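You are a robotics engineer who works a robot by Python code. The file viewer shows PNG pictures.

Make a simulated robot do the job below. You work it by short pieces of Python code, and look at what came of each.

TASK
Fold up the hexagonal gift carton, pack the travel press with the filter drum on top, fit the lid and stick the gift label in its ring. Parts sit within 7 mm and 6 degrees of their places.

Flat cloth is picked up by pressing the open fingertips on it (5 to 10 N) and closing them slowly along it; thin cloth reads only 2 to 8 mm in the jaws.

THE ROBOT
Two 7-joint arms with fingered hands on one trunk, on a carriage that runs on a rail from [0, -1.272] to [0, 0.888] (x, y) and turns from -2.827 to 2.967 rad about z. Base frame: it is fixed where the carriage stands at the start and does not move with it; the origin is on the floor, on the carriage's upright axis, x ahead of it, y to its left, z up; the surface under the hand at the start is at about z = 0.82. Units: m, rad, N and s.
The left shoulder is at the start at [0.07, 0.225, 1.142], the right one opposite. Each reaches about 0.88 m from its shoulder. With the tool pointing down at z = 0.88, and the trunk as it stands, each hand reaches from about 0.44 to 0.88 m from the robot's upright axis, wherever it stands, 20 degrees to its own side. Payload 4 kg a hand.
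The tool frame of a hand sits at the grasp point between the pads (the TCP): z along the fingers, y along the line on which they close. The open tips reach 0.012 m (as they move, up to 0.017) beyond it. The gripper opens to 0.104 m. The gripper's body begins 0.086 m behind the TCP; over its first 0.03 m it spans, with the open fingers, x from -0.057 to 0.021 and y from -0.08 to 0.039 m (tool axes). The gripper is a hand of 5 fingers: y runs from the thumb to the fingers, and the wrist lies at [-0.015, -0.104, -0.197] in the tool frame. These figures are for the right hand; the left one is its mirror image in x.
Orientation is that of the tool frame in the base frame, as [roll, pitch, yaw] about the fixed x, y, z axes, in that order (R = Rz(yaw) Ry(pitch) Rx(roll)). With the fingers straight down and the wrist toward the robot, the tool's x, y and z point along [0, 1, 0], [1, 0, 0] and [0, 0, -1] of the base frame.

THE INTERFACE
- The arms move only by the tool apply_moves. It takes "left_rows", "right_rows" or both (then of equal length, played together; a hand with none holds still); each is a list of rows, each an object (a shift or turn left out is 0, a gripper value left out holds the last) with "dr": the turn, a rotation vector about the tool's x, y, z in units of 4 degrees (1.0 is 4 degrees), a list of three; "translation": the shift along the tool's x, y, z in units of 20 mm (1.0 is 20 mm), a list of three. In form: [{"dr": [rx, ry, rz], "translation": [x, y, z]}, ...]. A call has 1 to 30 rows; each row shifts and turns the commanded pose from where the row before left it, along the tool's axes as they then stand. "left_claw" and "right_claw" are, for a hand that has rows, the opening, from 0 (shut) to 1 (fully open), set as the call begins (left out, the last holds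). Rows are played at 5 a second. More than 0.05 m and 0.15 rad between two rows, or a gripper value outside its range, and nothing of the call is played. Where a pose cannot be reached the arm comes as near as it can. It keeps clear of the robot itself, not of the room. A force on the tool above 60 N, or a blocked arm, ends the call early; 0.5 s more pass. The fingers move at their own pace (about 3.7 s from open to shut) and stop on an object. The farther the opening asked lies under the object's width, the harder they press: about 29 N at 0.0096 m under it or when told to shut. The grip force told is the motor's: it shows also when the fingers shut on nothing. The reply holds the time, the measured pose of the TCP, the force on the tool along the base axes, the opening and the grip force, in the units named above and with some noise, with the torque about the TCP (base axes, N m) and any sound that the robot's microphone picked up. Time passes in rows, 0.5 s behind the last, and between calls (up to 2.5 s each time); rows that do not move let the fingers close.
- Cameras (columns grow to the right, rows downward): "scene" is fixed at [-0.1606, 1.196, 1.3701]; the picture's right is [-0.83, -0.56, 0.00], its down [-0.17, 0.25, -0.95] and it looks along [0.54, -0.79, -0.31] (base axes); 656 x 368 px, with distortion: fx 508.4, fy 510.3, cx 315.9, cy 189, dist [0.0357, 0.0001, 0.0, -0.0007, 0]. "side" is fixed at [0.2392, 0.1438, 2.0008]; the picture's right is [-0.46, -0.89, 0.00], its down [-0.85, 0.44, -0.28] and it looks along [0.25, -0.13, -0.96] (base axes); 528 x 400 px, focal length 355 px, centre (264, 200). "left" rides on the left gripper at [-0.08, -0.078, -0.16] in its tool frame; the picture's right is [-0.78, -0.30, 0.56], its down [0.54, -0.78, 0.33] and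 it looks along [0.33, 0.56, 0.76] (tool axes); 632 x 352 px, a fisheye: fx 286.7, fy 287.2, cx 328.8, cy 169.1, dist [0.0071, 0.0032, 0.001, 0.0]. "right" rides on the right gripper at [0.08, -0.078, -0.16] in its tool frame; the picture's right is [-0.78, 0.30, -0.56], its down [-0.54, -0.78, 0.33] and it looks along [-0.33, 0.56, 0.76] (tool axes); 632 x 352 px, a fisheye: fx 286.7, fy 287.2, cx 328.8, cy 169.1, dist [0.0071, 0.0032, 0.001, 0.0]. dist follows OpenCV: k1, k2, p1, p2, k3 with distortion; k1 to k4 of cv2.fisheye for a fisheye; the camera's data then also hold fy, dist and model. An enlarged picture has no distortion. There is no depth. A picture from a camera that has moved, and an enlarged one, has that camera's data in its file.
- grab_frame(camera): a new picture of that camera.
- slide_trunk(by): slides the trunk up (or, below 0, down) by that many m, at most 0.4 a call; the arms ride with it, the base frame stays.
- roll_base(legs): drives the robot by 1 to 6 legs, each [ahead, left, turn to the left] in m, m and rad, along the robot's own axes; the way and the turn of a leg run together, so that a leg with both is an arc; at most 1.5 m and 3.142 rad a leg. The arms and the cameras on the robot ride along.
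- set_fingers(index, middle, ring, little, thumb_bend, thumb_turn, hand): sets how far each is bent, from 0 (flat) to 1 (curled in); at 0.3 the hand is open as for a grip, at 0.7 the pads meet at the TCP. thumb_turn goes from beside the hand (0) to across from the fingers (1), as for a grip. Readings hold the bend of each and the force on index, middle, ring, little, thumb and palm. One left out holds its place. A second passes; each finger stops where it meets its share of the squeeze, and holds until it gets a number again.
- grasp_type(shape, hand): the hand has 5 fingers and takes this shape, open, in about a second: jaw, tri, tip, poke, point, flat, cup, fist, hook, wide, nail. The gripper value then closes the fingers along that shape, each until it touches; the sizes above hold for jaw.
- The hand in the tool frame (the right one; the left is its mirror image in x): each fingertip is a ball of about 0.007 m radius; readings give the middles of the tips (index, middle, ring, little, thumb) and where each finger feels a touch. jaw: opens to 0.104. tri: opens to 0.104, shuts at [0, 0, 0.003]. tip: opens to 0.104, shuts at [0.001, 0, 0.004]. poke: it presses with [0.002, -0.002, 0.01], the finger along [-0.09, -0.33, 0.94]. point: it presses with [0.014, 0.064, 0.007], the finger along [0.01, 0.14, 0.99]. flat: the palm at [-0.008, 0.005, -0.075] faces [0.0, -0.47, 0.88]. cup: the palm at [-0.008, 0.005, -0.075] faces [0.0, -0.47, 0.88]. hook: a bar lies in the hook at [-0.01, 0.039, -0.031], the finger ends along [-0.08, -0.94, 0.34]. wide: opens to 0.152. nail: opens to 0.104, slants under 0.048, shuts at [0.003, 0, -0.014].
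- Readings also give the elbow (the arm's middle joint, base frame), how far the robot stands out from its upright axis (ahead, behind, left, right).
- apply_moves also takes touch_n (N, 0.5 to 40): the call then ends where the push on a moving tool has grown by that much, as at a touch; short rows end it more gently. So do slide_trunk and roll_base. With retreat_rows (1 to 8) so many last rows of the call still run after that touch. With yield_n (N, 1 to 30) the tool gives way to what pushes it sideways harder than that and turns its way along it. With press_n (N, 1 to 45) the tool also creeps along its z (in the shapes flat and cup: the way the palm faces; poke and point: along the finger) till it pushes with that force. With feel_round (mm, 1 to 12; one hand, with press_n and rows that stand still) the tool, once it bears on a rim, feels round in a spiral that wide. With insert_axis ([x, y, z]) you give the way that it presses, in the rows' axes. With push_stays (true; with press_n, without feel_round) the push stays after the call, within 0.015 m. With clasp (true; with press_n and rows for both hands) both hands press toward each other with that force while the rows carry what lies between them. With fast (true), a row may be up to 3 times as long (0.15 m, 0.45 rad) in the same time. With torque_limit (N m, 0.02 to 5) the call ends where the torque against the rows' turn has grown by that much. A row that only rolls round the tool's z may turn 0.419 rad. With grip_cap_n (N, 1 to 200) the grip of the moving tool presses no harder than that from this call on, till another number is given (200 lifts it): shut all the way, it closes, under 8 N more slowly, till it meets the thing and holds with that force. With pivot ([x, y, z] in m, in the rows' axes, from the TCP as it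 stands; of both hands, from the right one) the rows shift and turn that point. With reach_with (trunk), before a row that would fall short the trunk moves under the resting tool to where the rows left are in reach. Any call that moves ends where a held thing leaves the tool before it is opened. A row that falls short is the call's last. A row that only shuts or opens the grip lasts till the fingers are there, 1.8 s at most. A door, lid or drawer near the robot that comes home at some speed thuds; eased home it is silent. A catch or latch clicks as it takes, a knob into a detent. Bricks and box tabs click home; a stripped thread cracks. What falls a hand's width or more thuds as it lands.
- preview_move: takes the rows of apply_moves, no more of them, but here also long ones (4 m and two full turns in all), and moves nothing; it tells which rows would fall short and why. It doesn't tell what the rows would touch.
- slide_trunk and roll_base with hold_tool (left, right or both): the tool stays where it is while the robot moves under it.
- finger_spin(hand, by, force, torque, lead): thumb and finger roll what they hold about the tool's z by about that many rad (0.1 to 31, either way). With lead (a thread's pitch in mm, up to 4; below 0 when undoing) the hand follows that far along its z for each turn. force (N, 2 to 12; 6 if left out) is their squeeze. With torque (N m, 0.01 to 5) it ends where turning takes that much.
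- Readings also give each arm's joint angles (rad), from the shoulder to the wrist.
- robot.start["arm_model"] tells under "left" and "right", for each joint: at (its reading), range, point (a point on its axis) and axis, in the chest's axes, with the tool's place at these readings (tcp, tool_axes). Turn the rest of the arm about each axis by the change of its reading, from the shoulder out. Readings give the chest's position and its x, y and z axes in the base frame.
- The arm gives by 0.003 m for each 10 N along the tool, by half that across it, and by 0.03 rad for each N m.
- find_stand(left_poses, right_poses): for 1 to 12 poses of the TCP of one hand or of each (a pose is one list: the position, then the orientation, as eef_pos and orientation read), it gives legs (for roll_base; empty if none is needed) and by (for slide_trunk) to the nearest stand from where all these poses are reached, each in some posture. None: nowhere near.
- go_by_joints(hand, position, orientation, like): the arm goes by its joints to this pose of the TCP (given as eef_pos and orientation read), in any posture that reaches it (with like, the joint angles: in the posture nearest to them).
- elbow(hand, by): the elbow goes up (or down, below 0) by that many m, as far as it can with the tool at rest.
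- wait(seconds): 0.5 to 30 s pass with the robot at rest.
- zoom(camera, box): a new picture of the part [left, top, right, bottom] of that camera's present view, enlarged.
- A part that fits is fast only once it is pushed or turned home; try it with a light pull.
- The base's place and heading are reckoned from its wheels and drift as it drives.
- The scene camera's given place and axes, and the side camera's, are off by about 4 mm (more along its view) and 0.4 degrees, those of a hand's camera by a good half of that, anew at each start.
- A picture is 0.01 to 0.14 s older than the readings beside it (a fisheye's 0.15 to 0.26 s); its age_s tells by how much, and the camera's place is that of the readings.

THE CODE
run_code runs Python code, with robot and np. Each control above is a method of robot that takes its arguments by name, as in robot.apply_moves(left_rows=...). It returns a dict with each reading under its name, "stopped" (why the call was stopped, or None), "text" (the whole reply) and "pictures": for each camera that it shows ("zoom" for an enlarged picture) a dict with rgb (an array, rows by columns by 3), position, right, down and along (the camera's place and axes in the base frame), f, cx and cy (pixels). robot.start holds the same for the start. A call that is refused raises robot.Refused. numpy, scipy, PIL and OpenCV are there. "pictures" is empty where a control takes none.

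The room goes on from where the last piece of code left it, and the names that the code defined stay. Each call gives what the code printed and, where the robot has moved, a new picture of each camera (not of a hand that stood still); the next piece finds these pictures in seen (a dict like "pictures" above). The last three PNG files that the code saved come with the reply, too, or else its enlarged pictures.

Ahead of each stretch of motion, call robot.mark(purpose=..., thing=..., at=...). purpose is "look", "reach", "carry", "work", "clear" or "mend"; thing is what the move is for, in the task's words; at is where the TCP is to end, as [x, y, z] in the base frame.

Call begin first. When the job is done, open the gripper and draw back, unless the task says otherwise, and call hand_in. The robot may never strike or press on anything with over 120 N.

Request:
begin()

```text
The code runs in /workdir/runs/start0.
time_s: 0.0
left_eef_pos: [0.6152, 0.1399, 1.0462]
left_orientation: [-3.142, 0.001, 1.572]
left_contact_force: [0.1, 0.4, -0.2]
left_torque: [-0.03, 0.03, 0.02]
left_opening: 0.1035
left_finger_force: 0.1
left_shape: jaw
left_bend: [0.3, 0.3, 0.3, 0.3, 0.3, 0.97]
left_finger forces: [0.0, 0.1, 0.0, 0.0, 0.1, 0.0]
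left_fingertips: [[-0.0065, 0.0575, 0.0027], [0.0115, 0.059, 0.0041], [0.028, 0.0602, -0.0003], [0.0428, 0.0572, -0.019], [-0.0001, -0.0593, 0.0021]]
left_joint angles: [1.644, 0.667, -1.363, 1.731, 1.108, -1.487, 1.038]
left_elbow: [0.3485, 0.4219, 1.1641]
right_eef_pos: [0.4288, -0.3925, 1.1474]
right_orientation: [3.141, 0.0, 1.572]
right_contact_force: [-0.4, 0.5, 0.2]
right_torque: [-0.03, 0.03, -0.04]
right_opening: 0.1036
right_finger_force: 0.1
right_shape: jaw
right_bend: [0.3, 0.3, 0.3, 0.3, 0.3, 0.97]
right_finger forces: [0.0, 0.0, 0.0, 0.1, 0.1, 0.0]
right_fingertips: [[0.0061, 0.0584, 0.0031], [-0.0109, 0.0594, 0.004], [-0.0279, 0.059, -0.0008], [-0.0432, 0.0565, -0.0196], [-0.0002, -0.0599, 0.002]]
right_joint angles: [0.991, 1.257, -0.129, 2.068, 1.41, -1.909, 0.545]
right_elbow: [0.1712, -0.5505, 1.0999]
trunk travel left (down, up): [-0.637, 0.303]
robot x, y, heading: [-0.0004, 0.0013, -0.0]
stands out: [0.692, 0.228, 1.108, 1.492]
chest position: [-0.0005, 0.0005, 1.1416]
chest axes: [[1.0, 0.0, 0.0], [0.0, 1.0, 0.0], [0.0, 0.0, 1.0]]
at 0 s; pictures: scene, right, left, side
```

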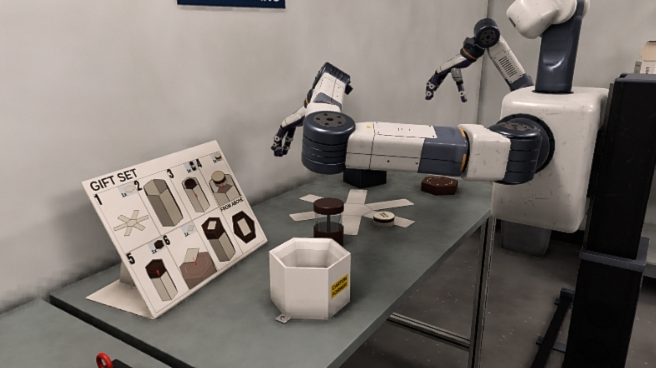

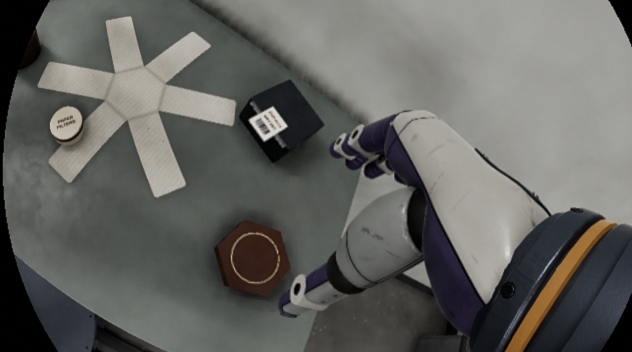

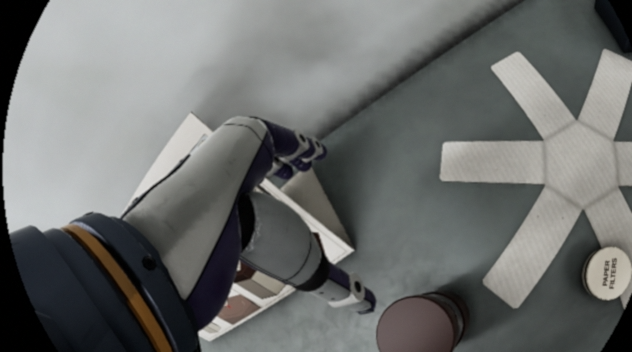

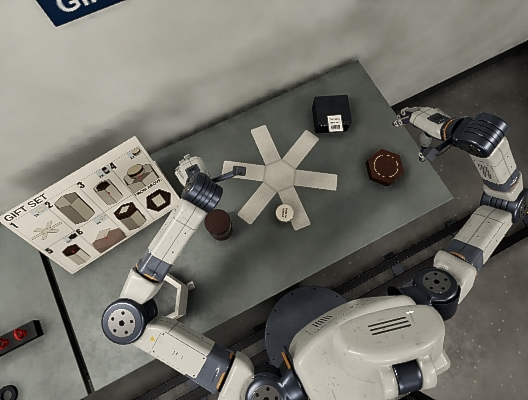

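```python
from PIL import Image
def save(p,name):
    Image.fromarray(np.asarray(p['rgb']).astype('uint8')).save(name)
def Z(cam,box,name):
    r=robot.zoom(camera=cam,box=box); p=r['pictures']['zoom']; save(p,name); return p
a=Z('scene',[70,130,280,330],'a.png')
b=Z('side',[0,130,190,280],'b.png')
c=Z('scene',[250,160,470,330],'c.png')
print({k:(v if k!='rgb' else v.shape) for k,v in a.items()})
print(robot.start.keys())
print(robot.start['arm_model'])
```

```text
{'position': array([-0.1606,  1.196 ,  1.3701]), 'right': array([-0.8262, -0.5633,  0.    ]), 'down': array([-0.1728,  0.2534, -0.9518]), 'along': array([ 0.5362, -0.7864, -0.3067]), 'f': 954.2, 'cx': 590.1, 'cy': 110.1, 'age_s': 0.092, 'rgb': (373, 656, 3)}
dict_keys(['stopped', 'text', 'time_s', 'left_eef_pos', 'left_orientation', 'left_contact_force', 'left_torque', 'left_opening', 'left_finger_force', 'left_shape', 'left_bend', 'left_finger forces', 'left_fingertips', 'left_joint angles', 'left_elbow', 'right_eef_pos', 'right_orientation', 'right_contact_force', 'right_torque', 'right_opening', 'right_finger_force', 'right_shape', 'right_bend', 'right_finger forces', 'right_fingertips', 'right_joint angles', 'right_elbow', 'trunk travel left (down, up)', 'robot x, y, heading', 'stands out', 'chest position', 'chest axes', 'pictures', 'arm_model'])
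{'left': {'at': [1.64445, 0.66689, -1.3631, 1.73102, 1.10811, -1.48667, 1.03812], 'range': [[-1.15192, 2.96706], [-0.40143, 2.56563], [-2.56563, 2.56563], [0.03491, 2.51327], [-2.86234, 2.86234], [-2.00713, 2.00713], [-3.00197, 3.00197]], 'point': [[0.07, 0.155, 0.0], [0.07, 0.225, 0.0], [0.1499, 0.2881, 0.0059], [0.3482, 0.4199, 0.0247], [0.4122, 0.3418, 0.0509], [0.5114, 0.1552, 0.1027], [0.5445, 0.1552, 0.0587]], 'axis': [[0.0, -1.0, 0.0], [-0.0736, 0.0, 0.9973], [-0.7836, -0.6185, -0.0578], [0.1992, -0.162, -0.9665], [-0.4558, 0.8577, -0.2377], [-0.6874, -0.5089, -0.5182], [-0.6017, -0.0005, 0.7987]], 'slides': [False, False, False, False, False, False, False], 'tcp': [0.6158, 0.1403, -0.0946], 'tool_axes': [[-0.0013, 1.0, -0.0003], [1.0, 0.0013, -0.0001], [-0.0001, -0.0003, -1.0]]}, 'right': {'at': [0.99187, 1.25611, -0.12985, 2.06769, 1.41058, -1.91026, 0.54402], 'range': [[-1.15192, 2.96706], [-0.40143, 2.56563], [-2.56563, 2.56563], [0.03491, 2.51327], [-2.86234, 2.86234], [-2.00713, 2.00713], [-3.00197, 3.00197]], 'point': [[0.07, -0.155, 0.0], [0.07, -0.225, 0.0], [0.0964, -0.322, -0.0173], [0.171, -0.5475, -0.0423], [0.2271, -0.5138, 0.0389], [0.3237, -0.4075, 0.2024], [0.3568, -0.4075, 0.1584]], 'axis': [[0.0, -1.0, 0.0], [-0.5471, 0.0, -0.8371], [0.2591, -0.9509, -0.1693], [-0.7185, -0.3069, 0.6242], [0.4439, 0.4885, 0.7512], [0.414, -0.8553, 0.3116], [0.6016, 0.0002, -0.7988]], 'slides': [False, False, False, False, False, False, False], 'tcp': [0.4281, -0.3925, 0.0051], 'tool_axes': [[-0.0005, 1.0, -0.0002], [1.0, 0.0005, -0.0003], [-0.0003, -0.0002, -1.0]]}}
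at 0 s; pictures: a.png, b.png, c.png
```

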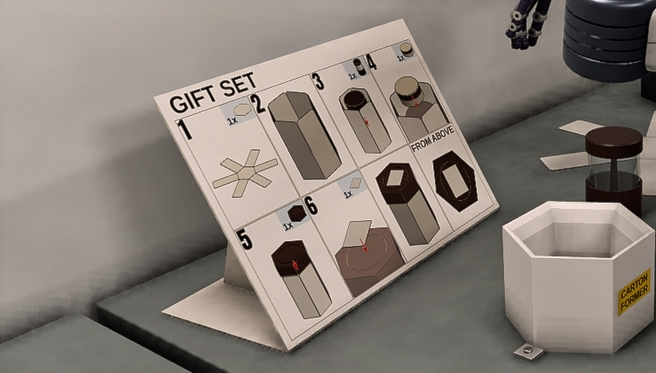

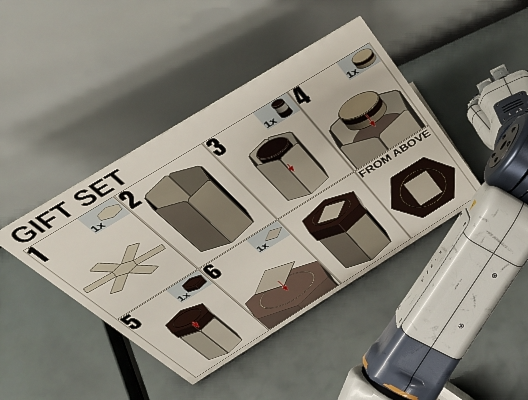

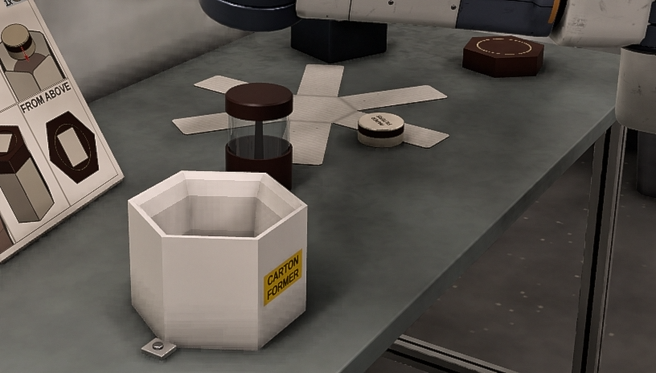

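```python
a=Z('side',[190,110,350,240],'a.png')
b=Z('side',[295,80,420,200],'b.png')
c=Z('side',[130,240,230,330],'c.png')
```

```text
at 0 s; pictures: a.png, b.png, c.png
```

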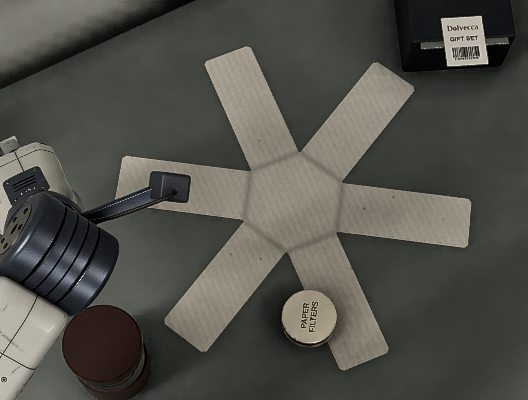

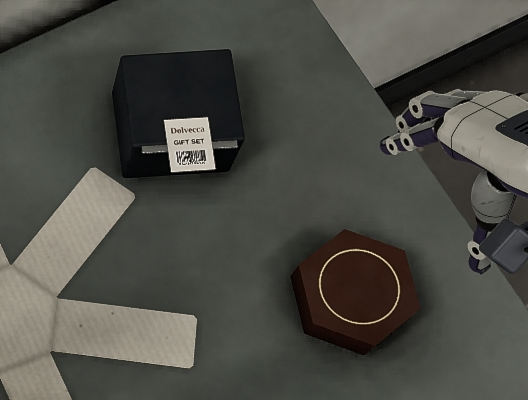

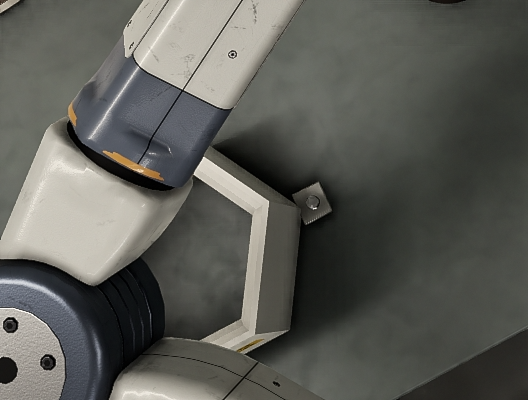

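```python
a=Z('scene',[255,230,365,330],'a.png')
b=Z('scene',[280,180,420,255],'b.png')
c=Z('side',[90,135,180,225],'c.png')
```

```text
at 0 s; pictures: a.png, b.png, c.png
```

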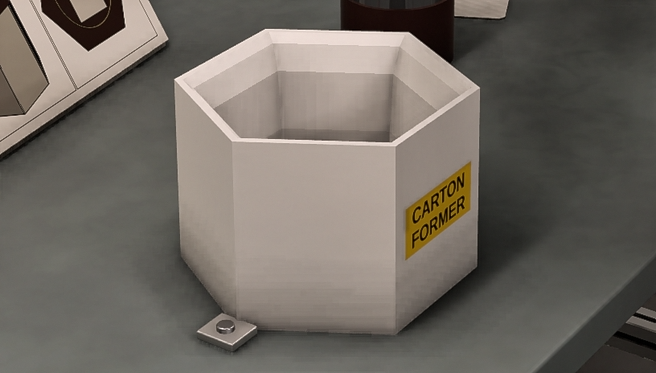

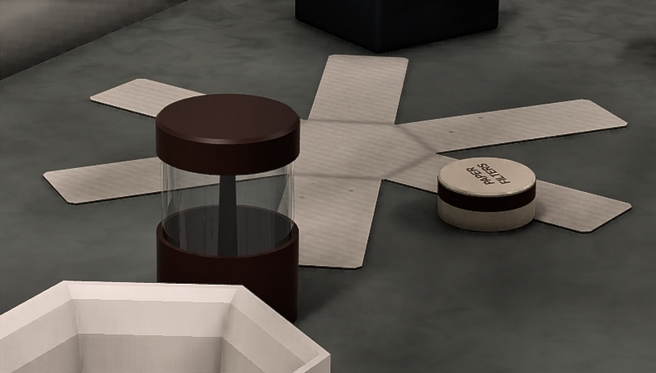

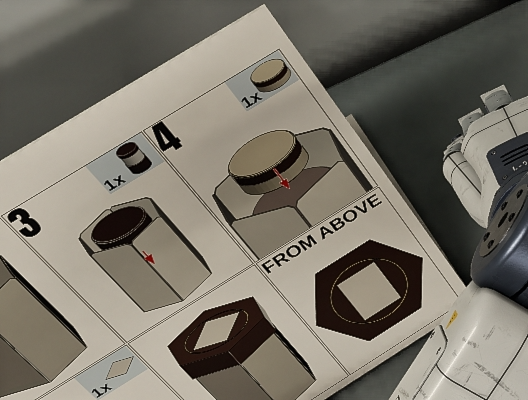

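```python
a=Z('right',[20,0,250,210],'a.png')
b=Z('right',[225,70,335,170],'b.png')
c=Z('right',[200,210,305,305],'c.png')
```

```text
at 0 s; pictures: a.png, b.png, c.png
```

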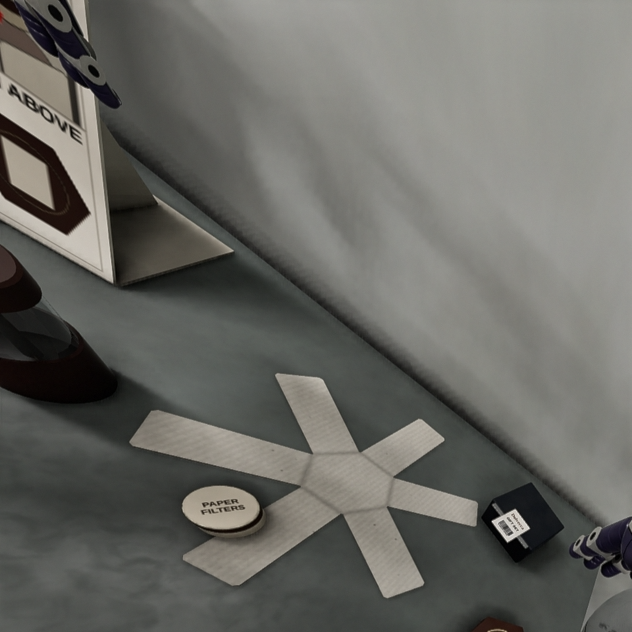

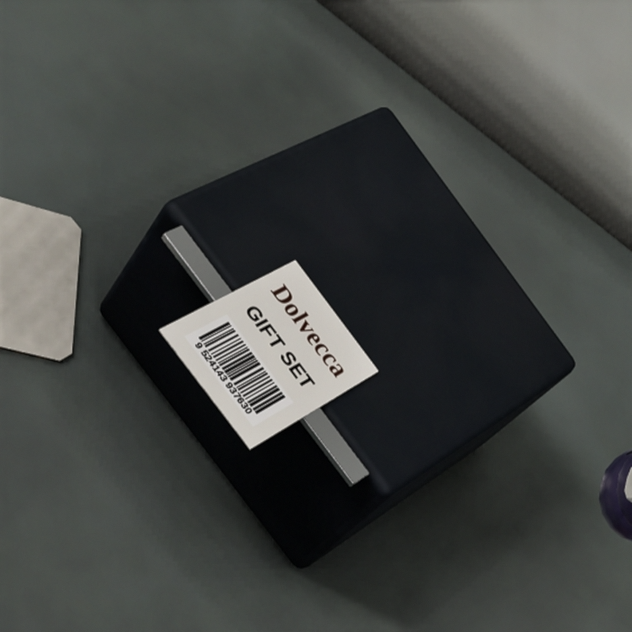

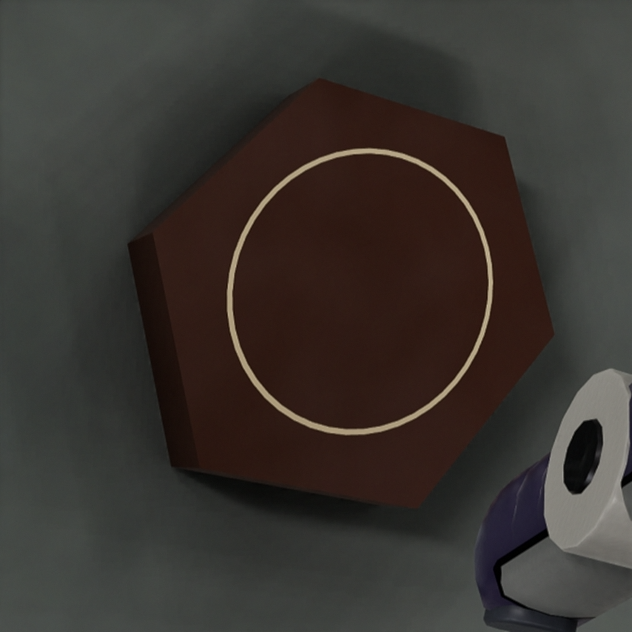

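```python
import cv2, pickle
from scipy.spatial.transform import Rotation as Rot
np.set_printoptions(precision=4,suppress=True,linewidth=150)
def ray(p,u,v):
    d=np.array(p['along'])+np.array(p['right'])*(u-p['cx'])/p['f']+np.array(p['down'])*(v-p['cy'])/p['f']
    return np.array(p['position']),d/np.linalg.norm(d)
def onz(p,u,v,z):
    o,d=ray(p,u,v); return o+d*(z-o[2])/d[2]
def tri(*obs):
    A=np.zeros((3,3));b=np.zeros(3);R=[]
    for p,u,v in obs:
        o,d=ray(p,u,v);M=np.eye(3)-np.outer(d,d);A+=M;b+=M@o;R.append((o,M))
    x=np.linalg.solve(A,b)
    return x,[round(float(np.linalg.norm(M@(x-o))),4) for o,M in R]
def proj(p,X):
    X=np.atleast_2d(X)-np.array(p['position'])
    z=X@np.array(p['along'])
    return np.stack([p['cx']+p['f']*(X@np.array(p['right']))/z,p['cy']+p['f']*(X@np.array(p['down']))/z],1)
print({k:{kk:vv for kk,vv in v.items() if kk!='rgb'} for k,v in robot.start['pictures'].items()})
a=Z('scene',[360,195,430,235],'a.png')
b=Z('right',[40,95,110,190],'b.png')
c=Z('left',[540,215,632,320],'c.png')
for p in (a,b,c): print({k:(v if k!='rgb' else v.shape) for k,v in p.items()})
```

```text
{'scene': {'position': array([-0.1606,  1.196 ,  1.3701]), 'right': array([-0.8262, -0.5633,  0.    ]), 'down': array([-0.1728,  0.2534, -0.9518]), 'along': array([ 0.5362, -0.7864, -0.3067]), 'f': 508.4, 'cx': 315.9, 'cy': 189.0, 'fy': 510.3, 'dist': array([ 0.0357,  0.0001,  0.    , -0.0007,  0.    ]), 'model': 'radial', 'age_s': 0.092}, 'right': {'position': array([ 0.3496, -0.3113,  1.3061]), 'right': array([ 0.2962, -0.7753,  0.5577]), 'down': array([-0.7778, -0.5347, -0.3303]), 'along': array([ 0.5544, -0.336 , -0.7615]), 'f': 286.7, 'cx': 328.8, 'cy': 169.1, 'fy': 287.2, 'dist': array([0.0071, 0.0032, 0.001 , 0.    ]), 'model': 'fisheye', 'age_s': 0.242},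 'left': {'position': array([0.5382, 0.0589, 1.2071]), 'right': array([-0.2959, -0.7765, -0.5563]), 'down': array([-0.7786,  0.5335, -0.3305]), 'along': array([ 0.5534,  0.3354, -0.7624]), 'f': 286.7, 'cx': 328.8, 'cy': 169.1, 'fy': 287.2, 'dist': array([0.0071, 0.0032, 0.001 , 0.    ]), 'model': 'fisheye', 'age_s': 0.205}, 'side': {'position': array([0.2392, 0.1438, 2.0008]), 'right': array([-0.4627, -0.8865,  0.    ]), 'down': array([-0.8506,  0.444 , -0.2816]), 'along': array([ 0.2497, -0.1303, -0.9595]), 'f': 355.3, 'cx': 264.0, 'cy': 200.0, 'age_s': 0.105}}
{'position': array([-0.1606,  1.196 ,  1.3701]), 'right': array([-0.8262, -0.5633,  0.    ]), 'down': array([-0.1728,  0.2534, -0.9518]), 'along': array([ 0.5362, -0.7864, -0.3067]), 'f': 4763.0, 'cx': -412.3, 'cy': -56.1, 'age_s': 0.092, 'rgb': (373, 656, 3)}
{'position': array([ 0.3496, -0.3113,  1.3061]), 'right': array([ 0.2962, -0.7753,  0.5577]), 'down': array([-0.7778, -0.5347, -0.3303]), 'along': array([ 0.5544, -0.336 , -0.7615]), 'f': 968.9, 'cx': 1553.0, 'cy': 460.6, 'age_s': 0.242, 'rgb': (632, 632, 3)}
{'position': array([0.5382, 0.0589, 1.2071]), 'right': array([-0.2959, -0.7765, -0.5563]), 'down': array([-0.7786,  0.5335, -0.3305]), 'along': array([ 0.5534,  0.3354, -0.7624]), 'f': 324.6, 'cx': -64.3, 'cy': -64.3, 'age_s': 0.205, 'rgb': (632, 632, 3)}
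at 0 s; pictures: a.png, b.png, c.png
```

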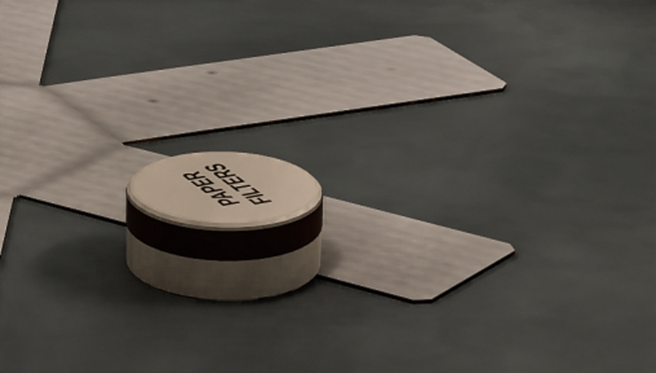

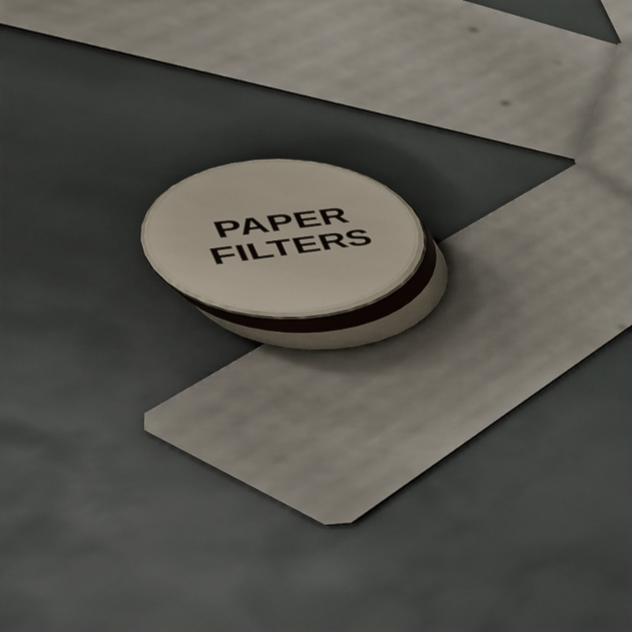

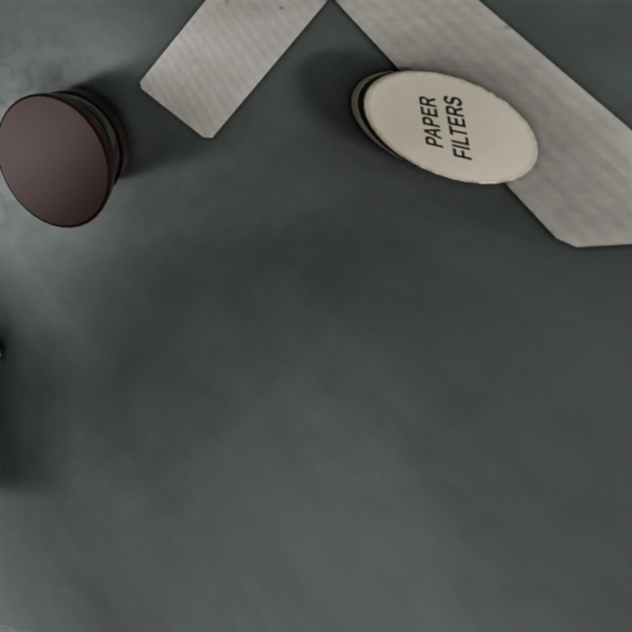

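```python
SZ={'scene':(656,368),'side':(528,400),'left':(632,352),'right':(632,352)}
def rawproj(p,X):
    X=np.atleast_2d(X)-np.array(p['position'])
    x=X@np.array(p['right']);y=X@np.array(p['down']);z=X@np.array(p['along'])
    m=p.get('model');fy=p.get('fy',p['f'])
    if m=='fisheye':
        r=np.hypot(x,y);th=np.arctan2(r,z);k=p['dist']
        td=th*(1+k[0]*th**2+k[1]*th**4+k[2]*th**6+k[3]*th**8)
        a=x/np.maximum(r,1e-9)*td;b=y/np.maximum(r,1e-9)*td
    elif m=='radial':
        k=p['dist'];a0=x/z;b0=y/z;r2=a0**2+b0**2;s=1+k[0]*r2+k[1]*r2**2+k[4]*r2**3
        a=a0*s+2*k[2]*a0*b0+k[3]*(r2+2*a0**2);b=b0*s+k[2]*(r2+2*b0**2)+2*k[3]*a0*b0
    else: a=x/z;b=y/z
    return np.stack([p['cx']+p['f']*a,p['cy']+fy*b],1)
def G(cam): return robot.grab_frame(camera=cam)['pictures'][cam]
def ortho(cam,c,half,z,res=0.0005,tile=0.09):
    # picture: up = +x, right = -y
    p0=G(cam);n=int(2*half/res);out=np.zeros((n,n,3),np.uint8)
    nt=max(1,int(np.ceil(2*half/tile)));e=np.linspace(0,n,nt+1).astype(int);W,H=SZ[cam]
    for i in range(nt):
        for j in range(nt):
            rr,cc=np.mgrid[e[i]:e[i+1],e[j]:e[j+1]]
            X=np.stack([c[0]+half-(rr+.5)*res,c[1]+half-(cc+.5)*res,np.full(rr.shape,z)],-1).reshape(-1,3)
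            uv=rawproj(p0,X);lo=uv.min(0)-1;hi=uv.max(0)+1
            box=[int(max(0,lo[0])),int(max(0,lo[1])),int(min(W,np.ceil(hi[0]))),int(min(H,np.ceil(hi[1])))]
            if box[2]-box[0]<8 or box[3]-box[1]<8: continue
            try: p=robot.zoom(camera=cam,box=box)['pictures']['zoom']
            except robot.Refused as ex: print(ex);continue
            q=(proj(p,X)-0.5).astype(np.float32).reshape(rr.shape+(2,))
            out[e[i]:e[i+1],e[j]:e[j+1]]=cv2.remap(np.asarray(p['rgb']).astype(np.uint8),q[...,0],q[...,1],cv2.INTER_LINEAR)
    return out
import time
t=time.time()
O={}
for cam,n in (('side','a'),('right','b'),('left','c')):
    O[cam]=ortho(cam,(0.60,-0.10),0.22,0.822,tile=0.15);Image.fromarray(O[cam]).save(n+'.png')
print(time.time()-t)
```

```text
27.815398454666138
at 0 s; pictures: a.png, b.png, c.png
```

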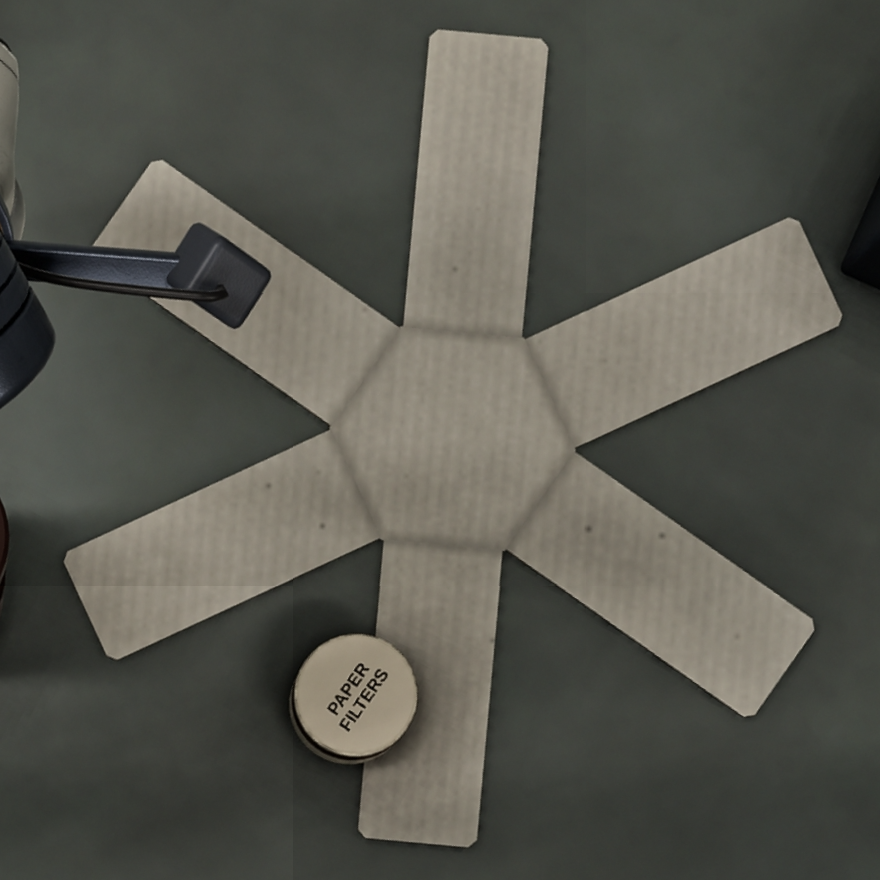

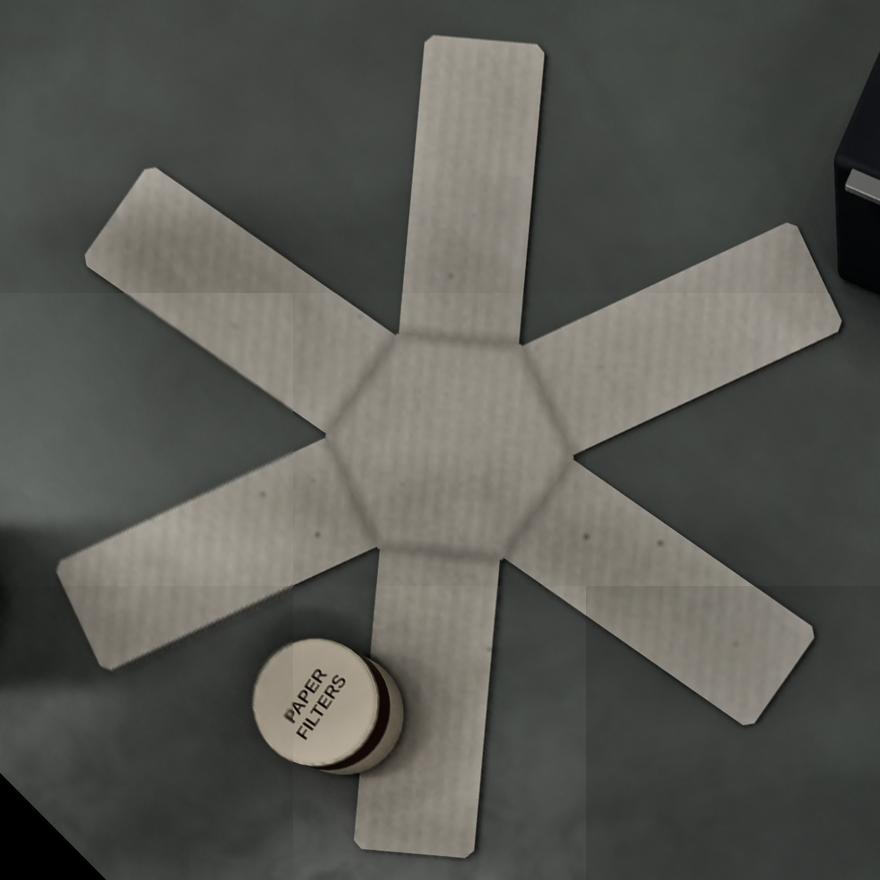

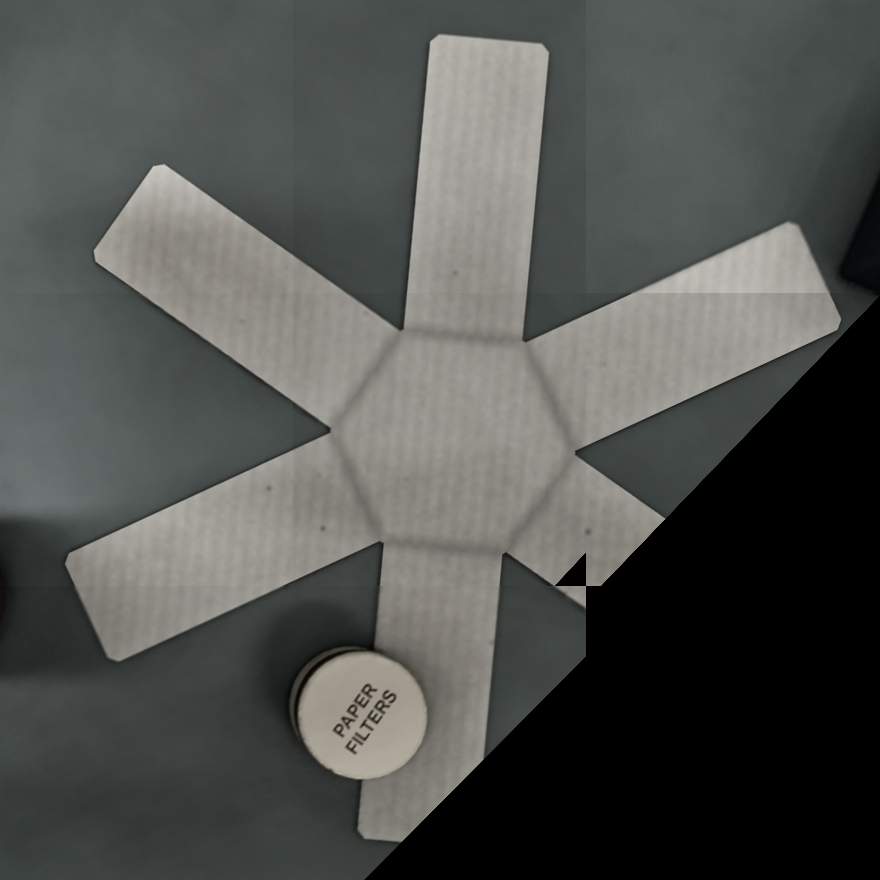

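```python
im=ortho('side',(0.60,0.1),0.7,0.82,res=0.0014,tile=0.5)
def grid(im,c,half,res,step=0.1):
    im=im.copy()
    for x in np.arange(np.ceil((c[0]-half)/step)*step,c[0]+half,step):
        r=int((c[0]+half-x)/res);cv2.line(im,(0,r),(14,r),(255,255,0),1);cv2.putText(im,'%.2f'%x,(16,r+4),0,0.4,(255,255,0),1)
        for y in np.arange(np.ceil((c[1]-half)/step)*step,c[1]+half,step):
            cc=int((c[1]+half-y)/res);cv2.drawMarker(im,(cc,r),(255,255,0),0,5)
    for y in np.arange(np.ceil((c[1]-half)/step)*step,c[1]+half,step):
        cc=int((c[1]+half-y)/res);cv2.putText(im,'%.2f'%y,(cc-14,12),0,0.4,(255,255,0),1)
    return im
Image.fromarray(grid(im,(0.6,0.1),0.7,0.0014)).save('a.png')
F_sc=Z('scene',[262,232,358,286],'b.png')
F_sd=Z('side',[150,260,210,315],'c.png')
F_sc2=Z('scene',[255,230,365,330],'d.jpg')
```

```text
at 0 s; pictures: a.png, b.png, c.png
```

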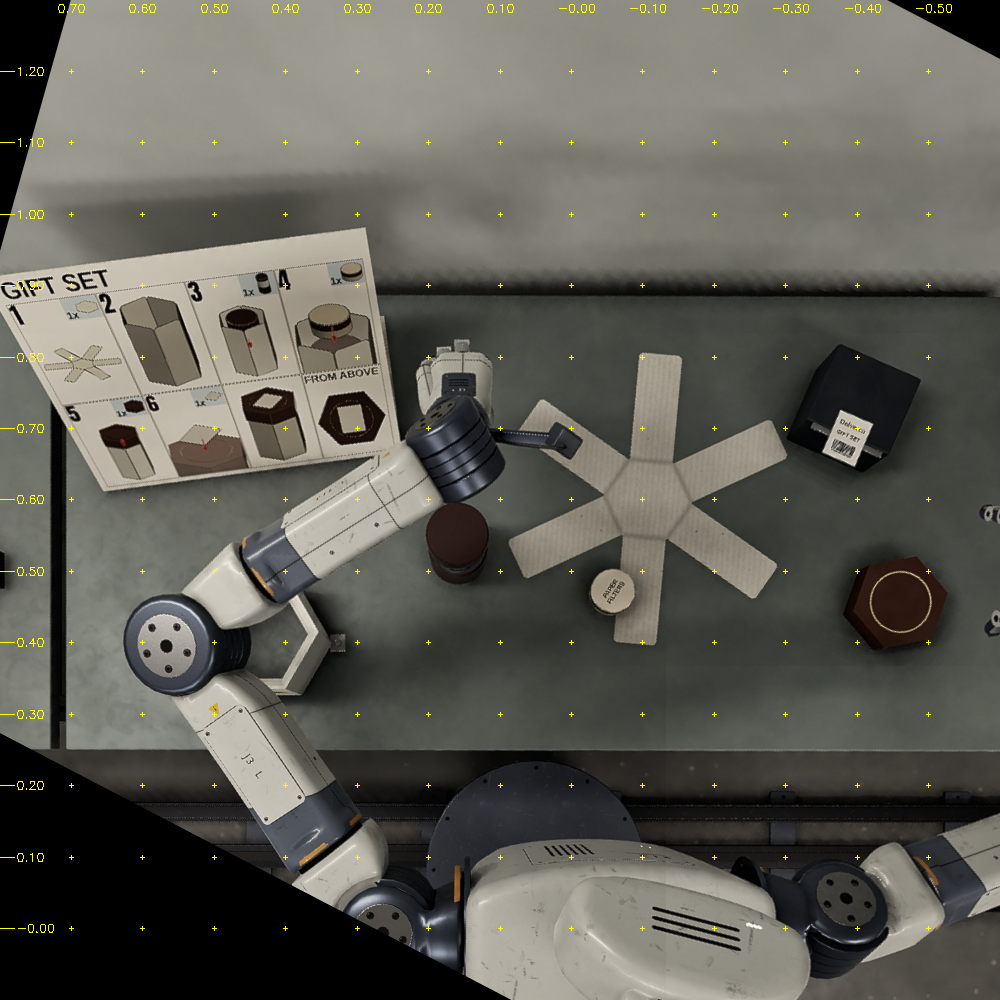

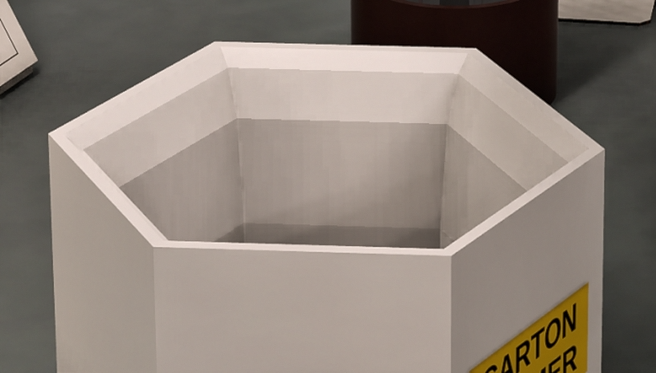

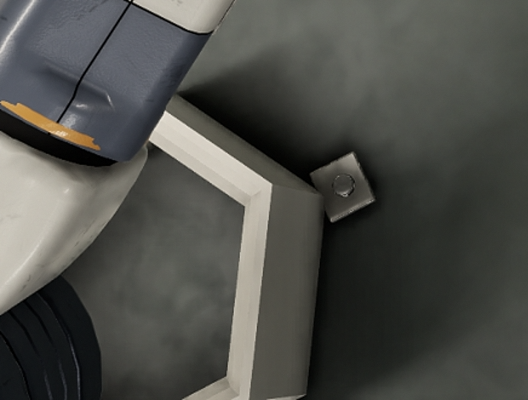

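```python
from scipy.optimize import least_squares
O['scene']=ortho('scene',(0.60,-0.10),0.22,0.822,tile=0.22);Image.fromarray(O['scene']).save('a.png')
def hexp(c,R,yaw,z): 
    a=yaw+np.arange(6)*np.pi/3
    return np.stack([c[0]+R*np.cos(a),c[1]+R*np.sin(a),np.full(6,z)],1)
top=[(48,134),(154,247),(452,256),(605,149),(475,48),(216,41)]
for z in (0.92,0.93,0.94):
    P=np.array([onz(F_sc,u,v,z) for u,v in top]);c=P.mean(0);print(z,c,np.linalg.norm(P-c,axis=1),np.degrees(np.arctan2(*(P-c)[:,1::-1].T)))
for u,v in [(396,335),(476,267),(181,255)]: print(onz(F_sc2,u,v,0.82))
print(tri((F_sc,475,48),(F_sd,272,184)), onz(F_sd,324,195,0.82))
P_sc=Z('scene',[305,190,355,250],'b.png')
D_sc=Z('scene',[335,160,395,195],'c.png')
```

```text
0.92 [0.3957 0.4034 0.92  ] [0.0851 0.0857 0.0851 0.085  0.0857 0.0851] [  30.7737   90.2288  149.9674 -149.4508  -89.5523  -30.317 ]
0.93 [0.3833 0.421  0.93  ] [0.0832 0.0838 0.0832 0.0832 0.0838 0.0832] [  30.7737   90.2288  149.9674 -149.4508  -89.5523  -30.317 ]
0.94 [0.371  0.4386 0.94  ] [0.0813 0.0819 0.0813 0.0813 0.0818 0.0813] [  30.7737   90.2288  149.9674 -149.4508  -89.5523  -30.317 ]
[0.3114 0.4607 0.82  ]
[0.3121 0.3777 0.82  ]
[0.4564 0.4602 0.82  ]
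(array([0.3941, 0.3323, 0.9273]), [0.0061, 0.0061]) [0.4005 0.3358 0.82  ]
at 0 s; pictures: a.png, b.png, c.png
```

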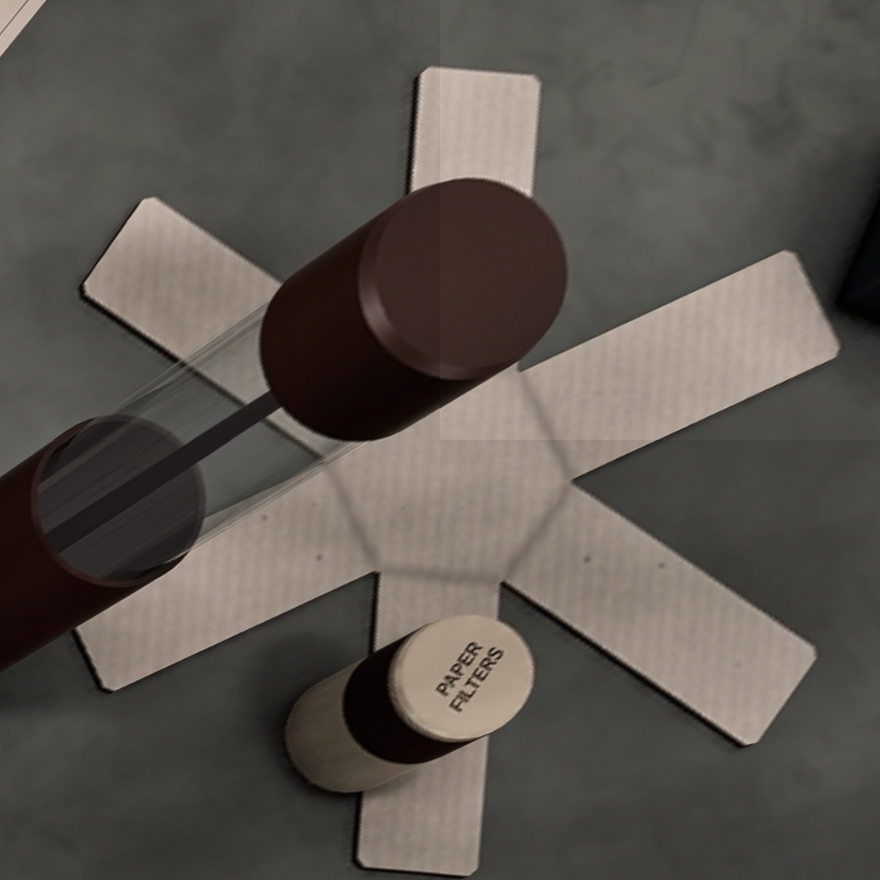

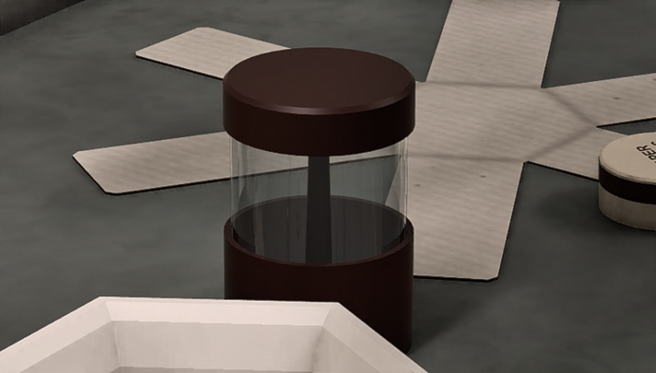

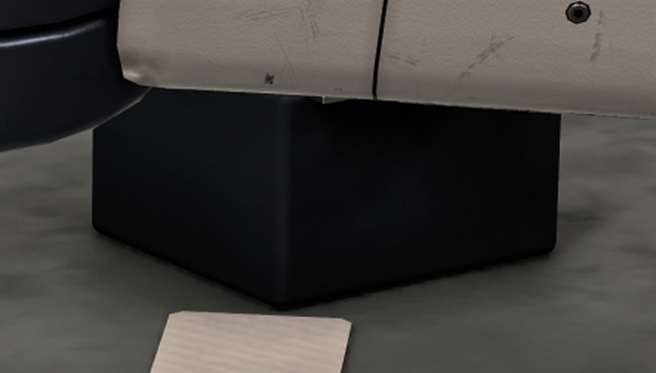

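```python
L_sd=Z('side',[358,143,412,190],'a.png')
L_sc=Z('scene',[412,168,468,200],'b.png')
L_r=Z('right',[200,210,305,305],'c.jpg')
B_sd=Z('side',[305,90,361,138],'c.png')
B_r=Z('right',[225,70,335,170],'b.jpg')
top=[(321,78),(504,136),(555,333),(417,509),(199,469),(152,233)]
for z in (0.845,0.85,0.855):
    P=np.array([onz(L_r,u,v,z) for u,v in top]);c=P.mean(0);print(z,c,np.linalg.norm(P-c,axis=1),np.degrees(np.arctan2(*(P-c)[:,1::-1].T)));print(P[4:])
print(onz(L_r,171,466,0.82),onz(L_r,128,244,0.82))
```

```text
0.845 [ 0.4493 -0.4484  0.845 ] [0.0673 0.0675 0.0675 0.0677 0.0678 0.0677] [  40.2961  -18.9178  -78.7936 -139.3029  160.8029  101.0255]
[[ 0.3852 -0.4261  0.845 ]
 [ 0.4364 -0.382   0.845 ]]
0.85 [ 0.4482 -0.447   0.85  ] [0.0666 0.0668 0.0668 0.0669 0.0671 0.0669] [  40.2961  -18.9178  -78.7936 -139.3029  160.8029  101.0255]
[[ 0.3849 -0.4249  0.85  ]
 [ 0.4354 -0.3813  0.85  ]]
0.855 [ 0.4472 -0.4455  0.855 ] [0.0659 0.066  0.0661 0.0662 0.0664 0.0662] [  40.2961  -18.9178  -78.7936 -139.3029  160.8029  101.0255]
[[ 0.3845 -0.4236  0.855 ]
 [ 0.4345 -0.3805  0.855 ]]
[ 0.3851 -0.4243  0.82  ] [ 0.4353 -0.3812  0.82  ]
at 0 s; pictures: a.png, b.png, c.png
```

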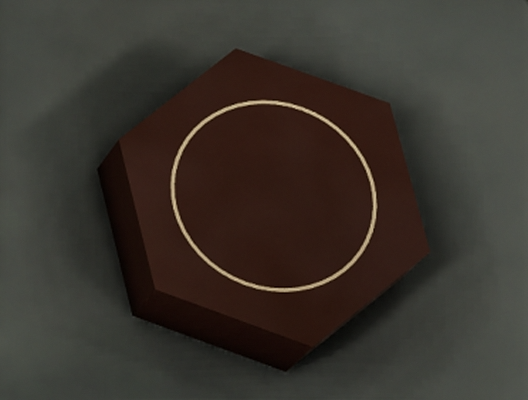

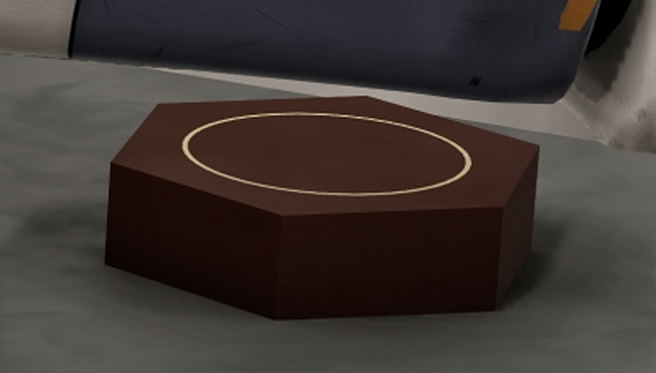

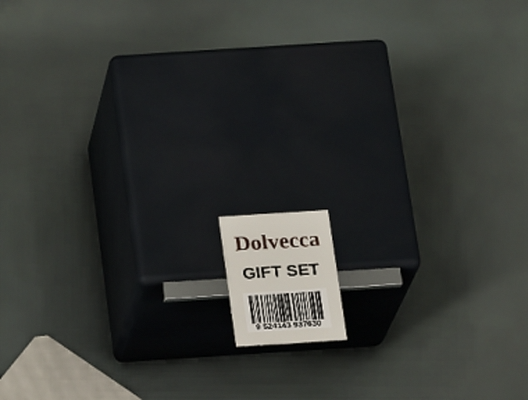

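```python
def onplane(p,u,v,p0,n):
    o,d=ray(p,u,v);return o+d*((np.array(p0)-o)@n)/(d@n)
c=np.array([0.3833,0.421,0.93])
for ang,pts in ((-30.0,[(216,41),(222,45),(228,68),(237,119),(244,224)]),(-90,[(475,48),(466,52),(459,74),(447,124),(440,228)])):
    a=np.radians(ang+0.3);n=np.array([-np.sin(a),np.cos(a),0])
    for u,v in pts:
        X=onplane(F_sc,u,v,c,n);print(ang,round(np.linalg.norm((X-c)[:2])*0.866,4),round(X[2],4))
lab_r=[(296,260),(378,370),(250,449),(159,329)];lab_s=[(219,216),(329,210),(347,340),(236,347)]
LP=[]
for a,b in zip(lab_r,lab_s):
    x,e=tri((B_r,*a),(B_sd,*b));LP.append(x);print(x,e)
for a,b in (((385,108),(112,57)),((576,364),(386,41)),((162,235),(163,301)),((352,485),(402,287))): print(tri((B_r,*a),(B_sd,*b)))
print(onz(B_r,100,311,0.82),onz(B_r,300,569,0.82))
a=Z('scene',[410,10,540,115],'a.png')
b=Z('scene',[255,50,375,170],'b.png')
c=Z('side',[385,95,520,190],'c.png')
```

```text
-30.0 0.0702 0.931
-30.0 0.0661 0.9314
-30.0 0.0622 0.9253
-30.0 0.0565 0.9104
-30.0 0.0526 0.8758
-90 0.0722 0.9302
-90 0.0676 0.9307
-90 0.0641 0.9247
-90 0.0582 0.91
-90 0.0551 0.8754
[ 0.6948 -0.3438  0.8948] [0.0007, 0.0007]
[ 0.6757 -0.3857  0.8956] [0.0005, 0.0005]
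[ 0.6214 -0.3624  0.8932] [0.0005, 0.0005]
[ 0.6394 -0.3195  0.8944] [0.0006, 0.0006]
(array([ 0.7823, -0.3426,  0.8923]), [0.001, 0.001])
(array([ 0.7351, -0.4506,  0.8931]), [0.0002, 0.0002])
(array([ 0.6724, -0.3042,  0.8922]), [0.0007, 0.0007])
(array([ 0.6329, -0.3967,  0.8911]), [0.0, 0.0])
[ 0.6828 -0.3002  0.82  ] [ 0.6371 -0.4087  0.82  ]
at 0 s; pictures: a.png, b.png, c.png
```

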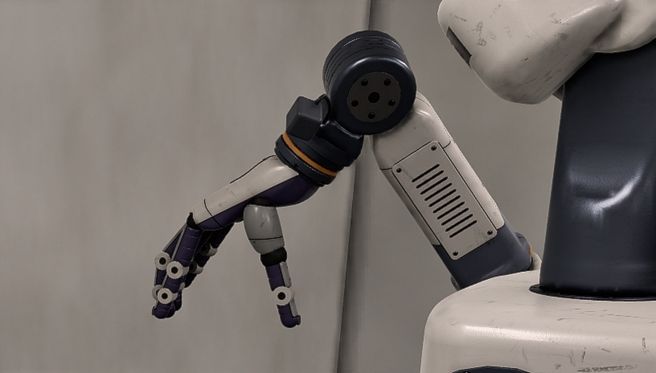

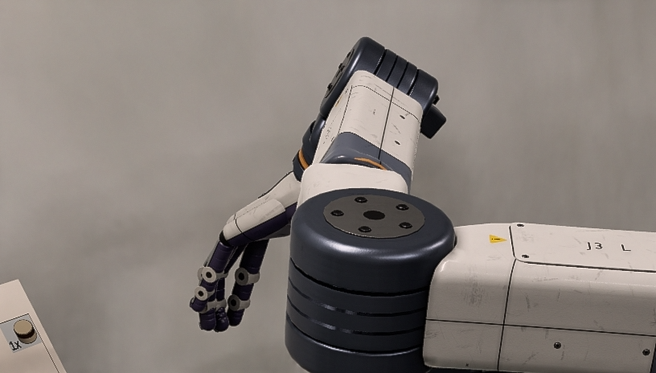

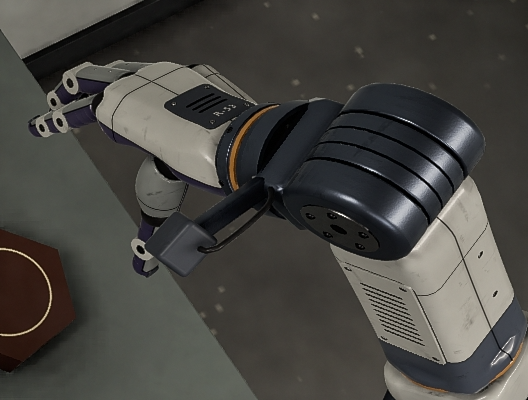

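```python
a=Z('right',[265,255,345,330],'a.png')
b=Z('right',[320,110,410,190],'b.png')
# rectify the instruction card
p=robot.zoom(camera='side',box=[0,130,190,280])['pictures']['zoom']
q=robot.zoom(camera='scene',box=[70,130,280,330])['pictures']['zoom']
C=[tri((p,*s),(q,*t))[0] for s,t in (((360,15),(404,19)),((194,384),(290,351)),((-3,233),(155,95)))]
print(C)
def planeview(cam,o,ex,ey,w,h,res,nt=(3,2)):
    p0=G(cam);W,H=SZ[cam];nx,ny=int(w/res),int(h/res);out=np.zeros((ny,nx,3),np.uint8)
    ee=np.linspace(0,nx,nt[0]+1).astype(int);ff=np.linspace(0,ny,nt[1]+1).astype(int)
    for i in range(nt[1]):
        for j in range(nt[0]):
            rr,cc=np.mgrid[ff[i]:ff[i+1],ee[j]:ee[j+1]]
            X=(np.array(o)+(cc[...,None]+.5)*res*np.array(ex)+(rr[...,None]+.5)*res*np.array(ey)).reshape(-1,3)
            uv=rawproj(p0,X);lo=uv.min(0)-1;hi=uv.max(0)+1
            box=[int(max(0,lo[0])),int(max(0,lo[1])),int(min(W,np.ceil(hi[0]))),int(min(H,np.ceil(hi[1])))]
            if box[2]-box[0]<8 or box[3]-box[1]<8: continue
            try: p=robot.zoom(camera=cam,box=box)['pictures']['zoom']
            except robot.Refused as ex_: print(ex_);continue
            m=(proj(p,X)-0.5).astype(np.float32).reshape(rr.shape+(2,))
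            out[ff[i]:ff[i+1],ee[j]:ee[j+1]]=cv2.remap(np.asarray(p['rgb']).astype(np.uint8),m[...,0],m[...,1],cv2.INTER_LINEAR)
    return out
ex=C[0]-C[2];ey=C[1]-C[2];w=np.linalg.norm(ex);h=np.linalg.norm(ey)
Image.fromarray(planeview('side',C[2],ex/w,ey/h,w,h,0.00035)).save('c.png')
```

```text
[array([0.8104, 0.2518, 1.0817]), array([0.606 , 0.6481, 0.8199]), array([0.7593, 0.6633, 1.0801])]
at 0 s; pictures: a.png, b.png, c.png
```

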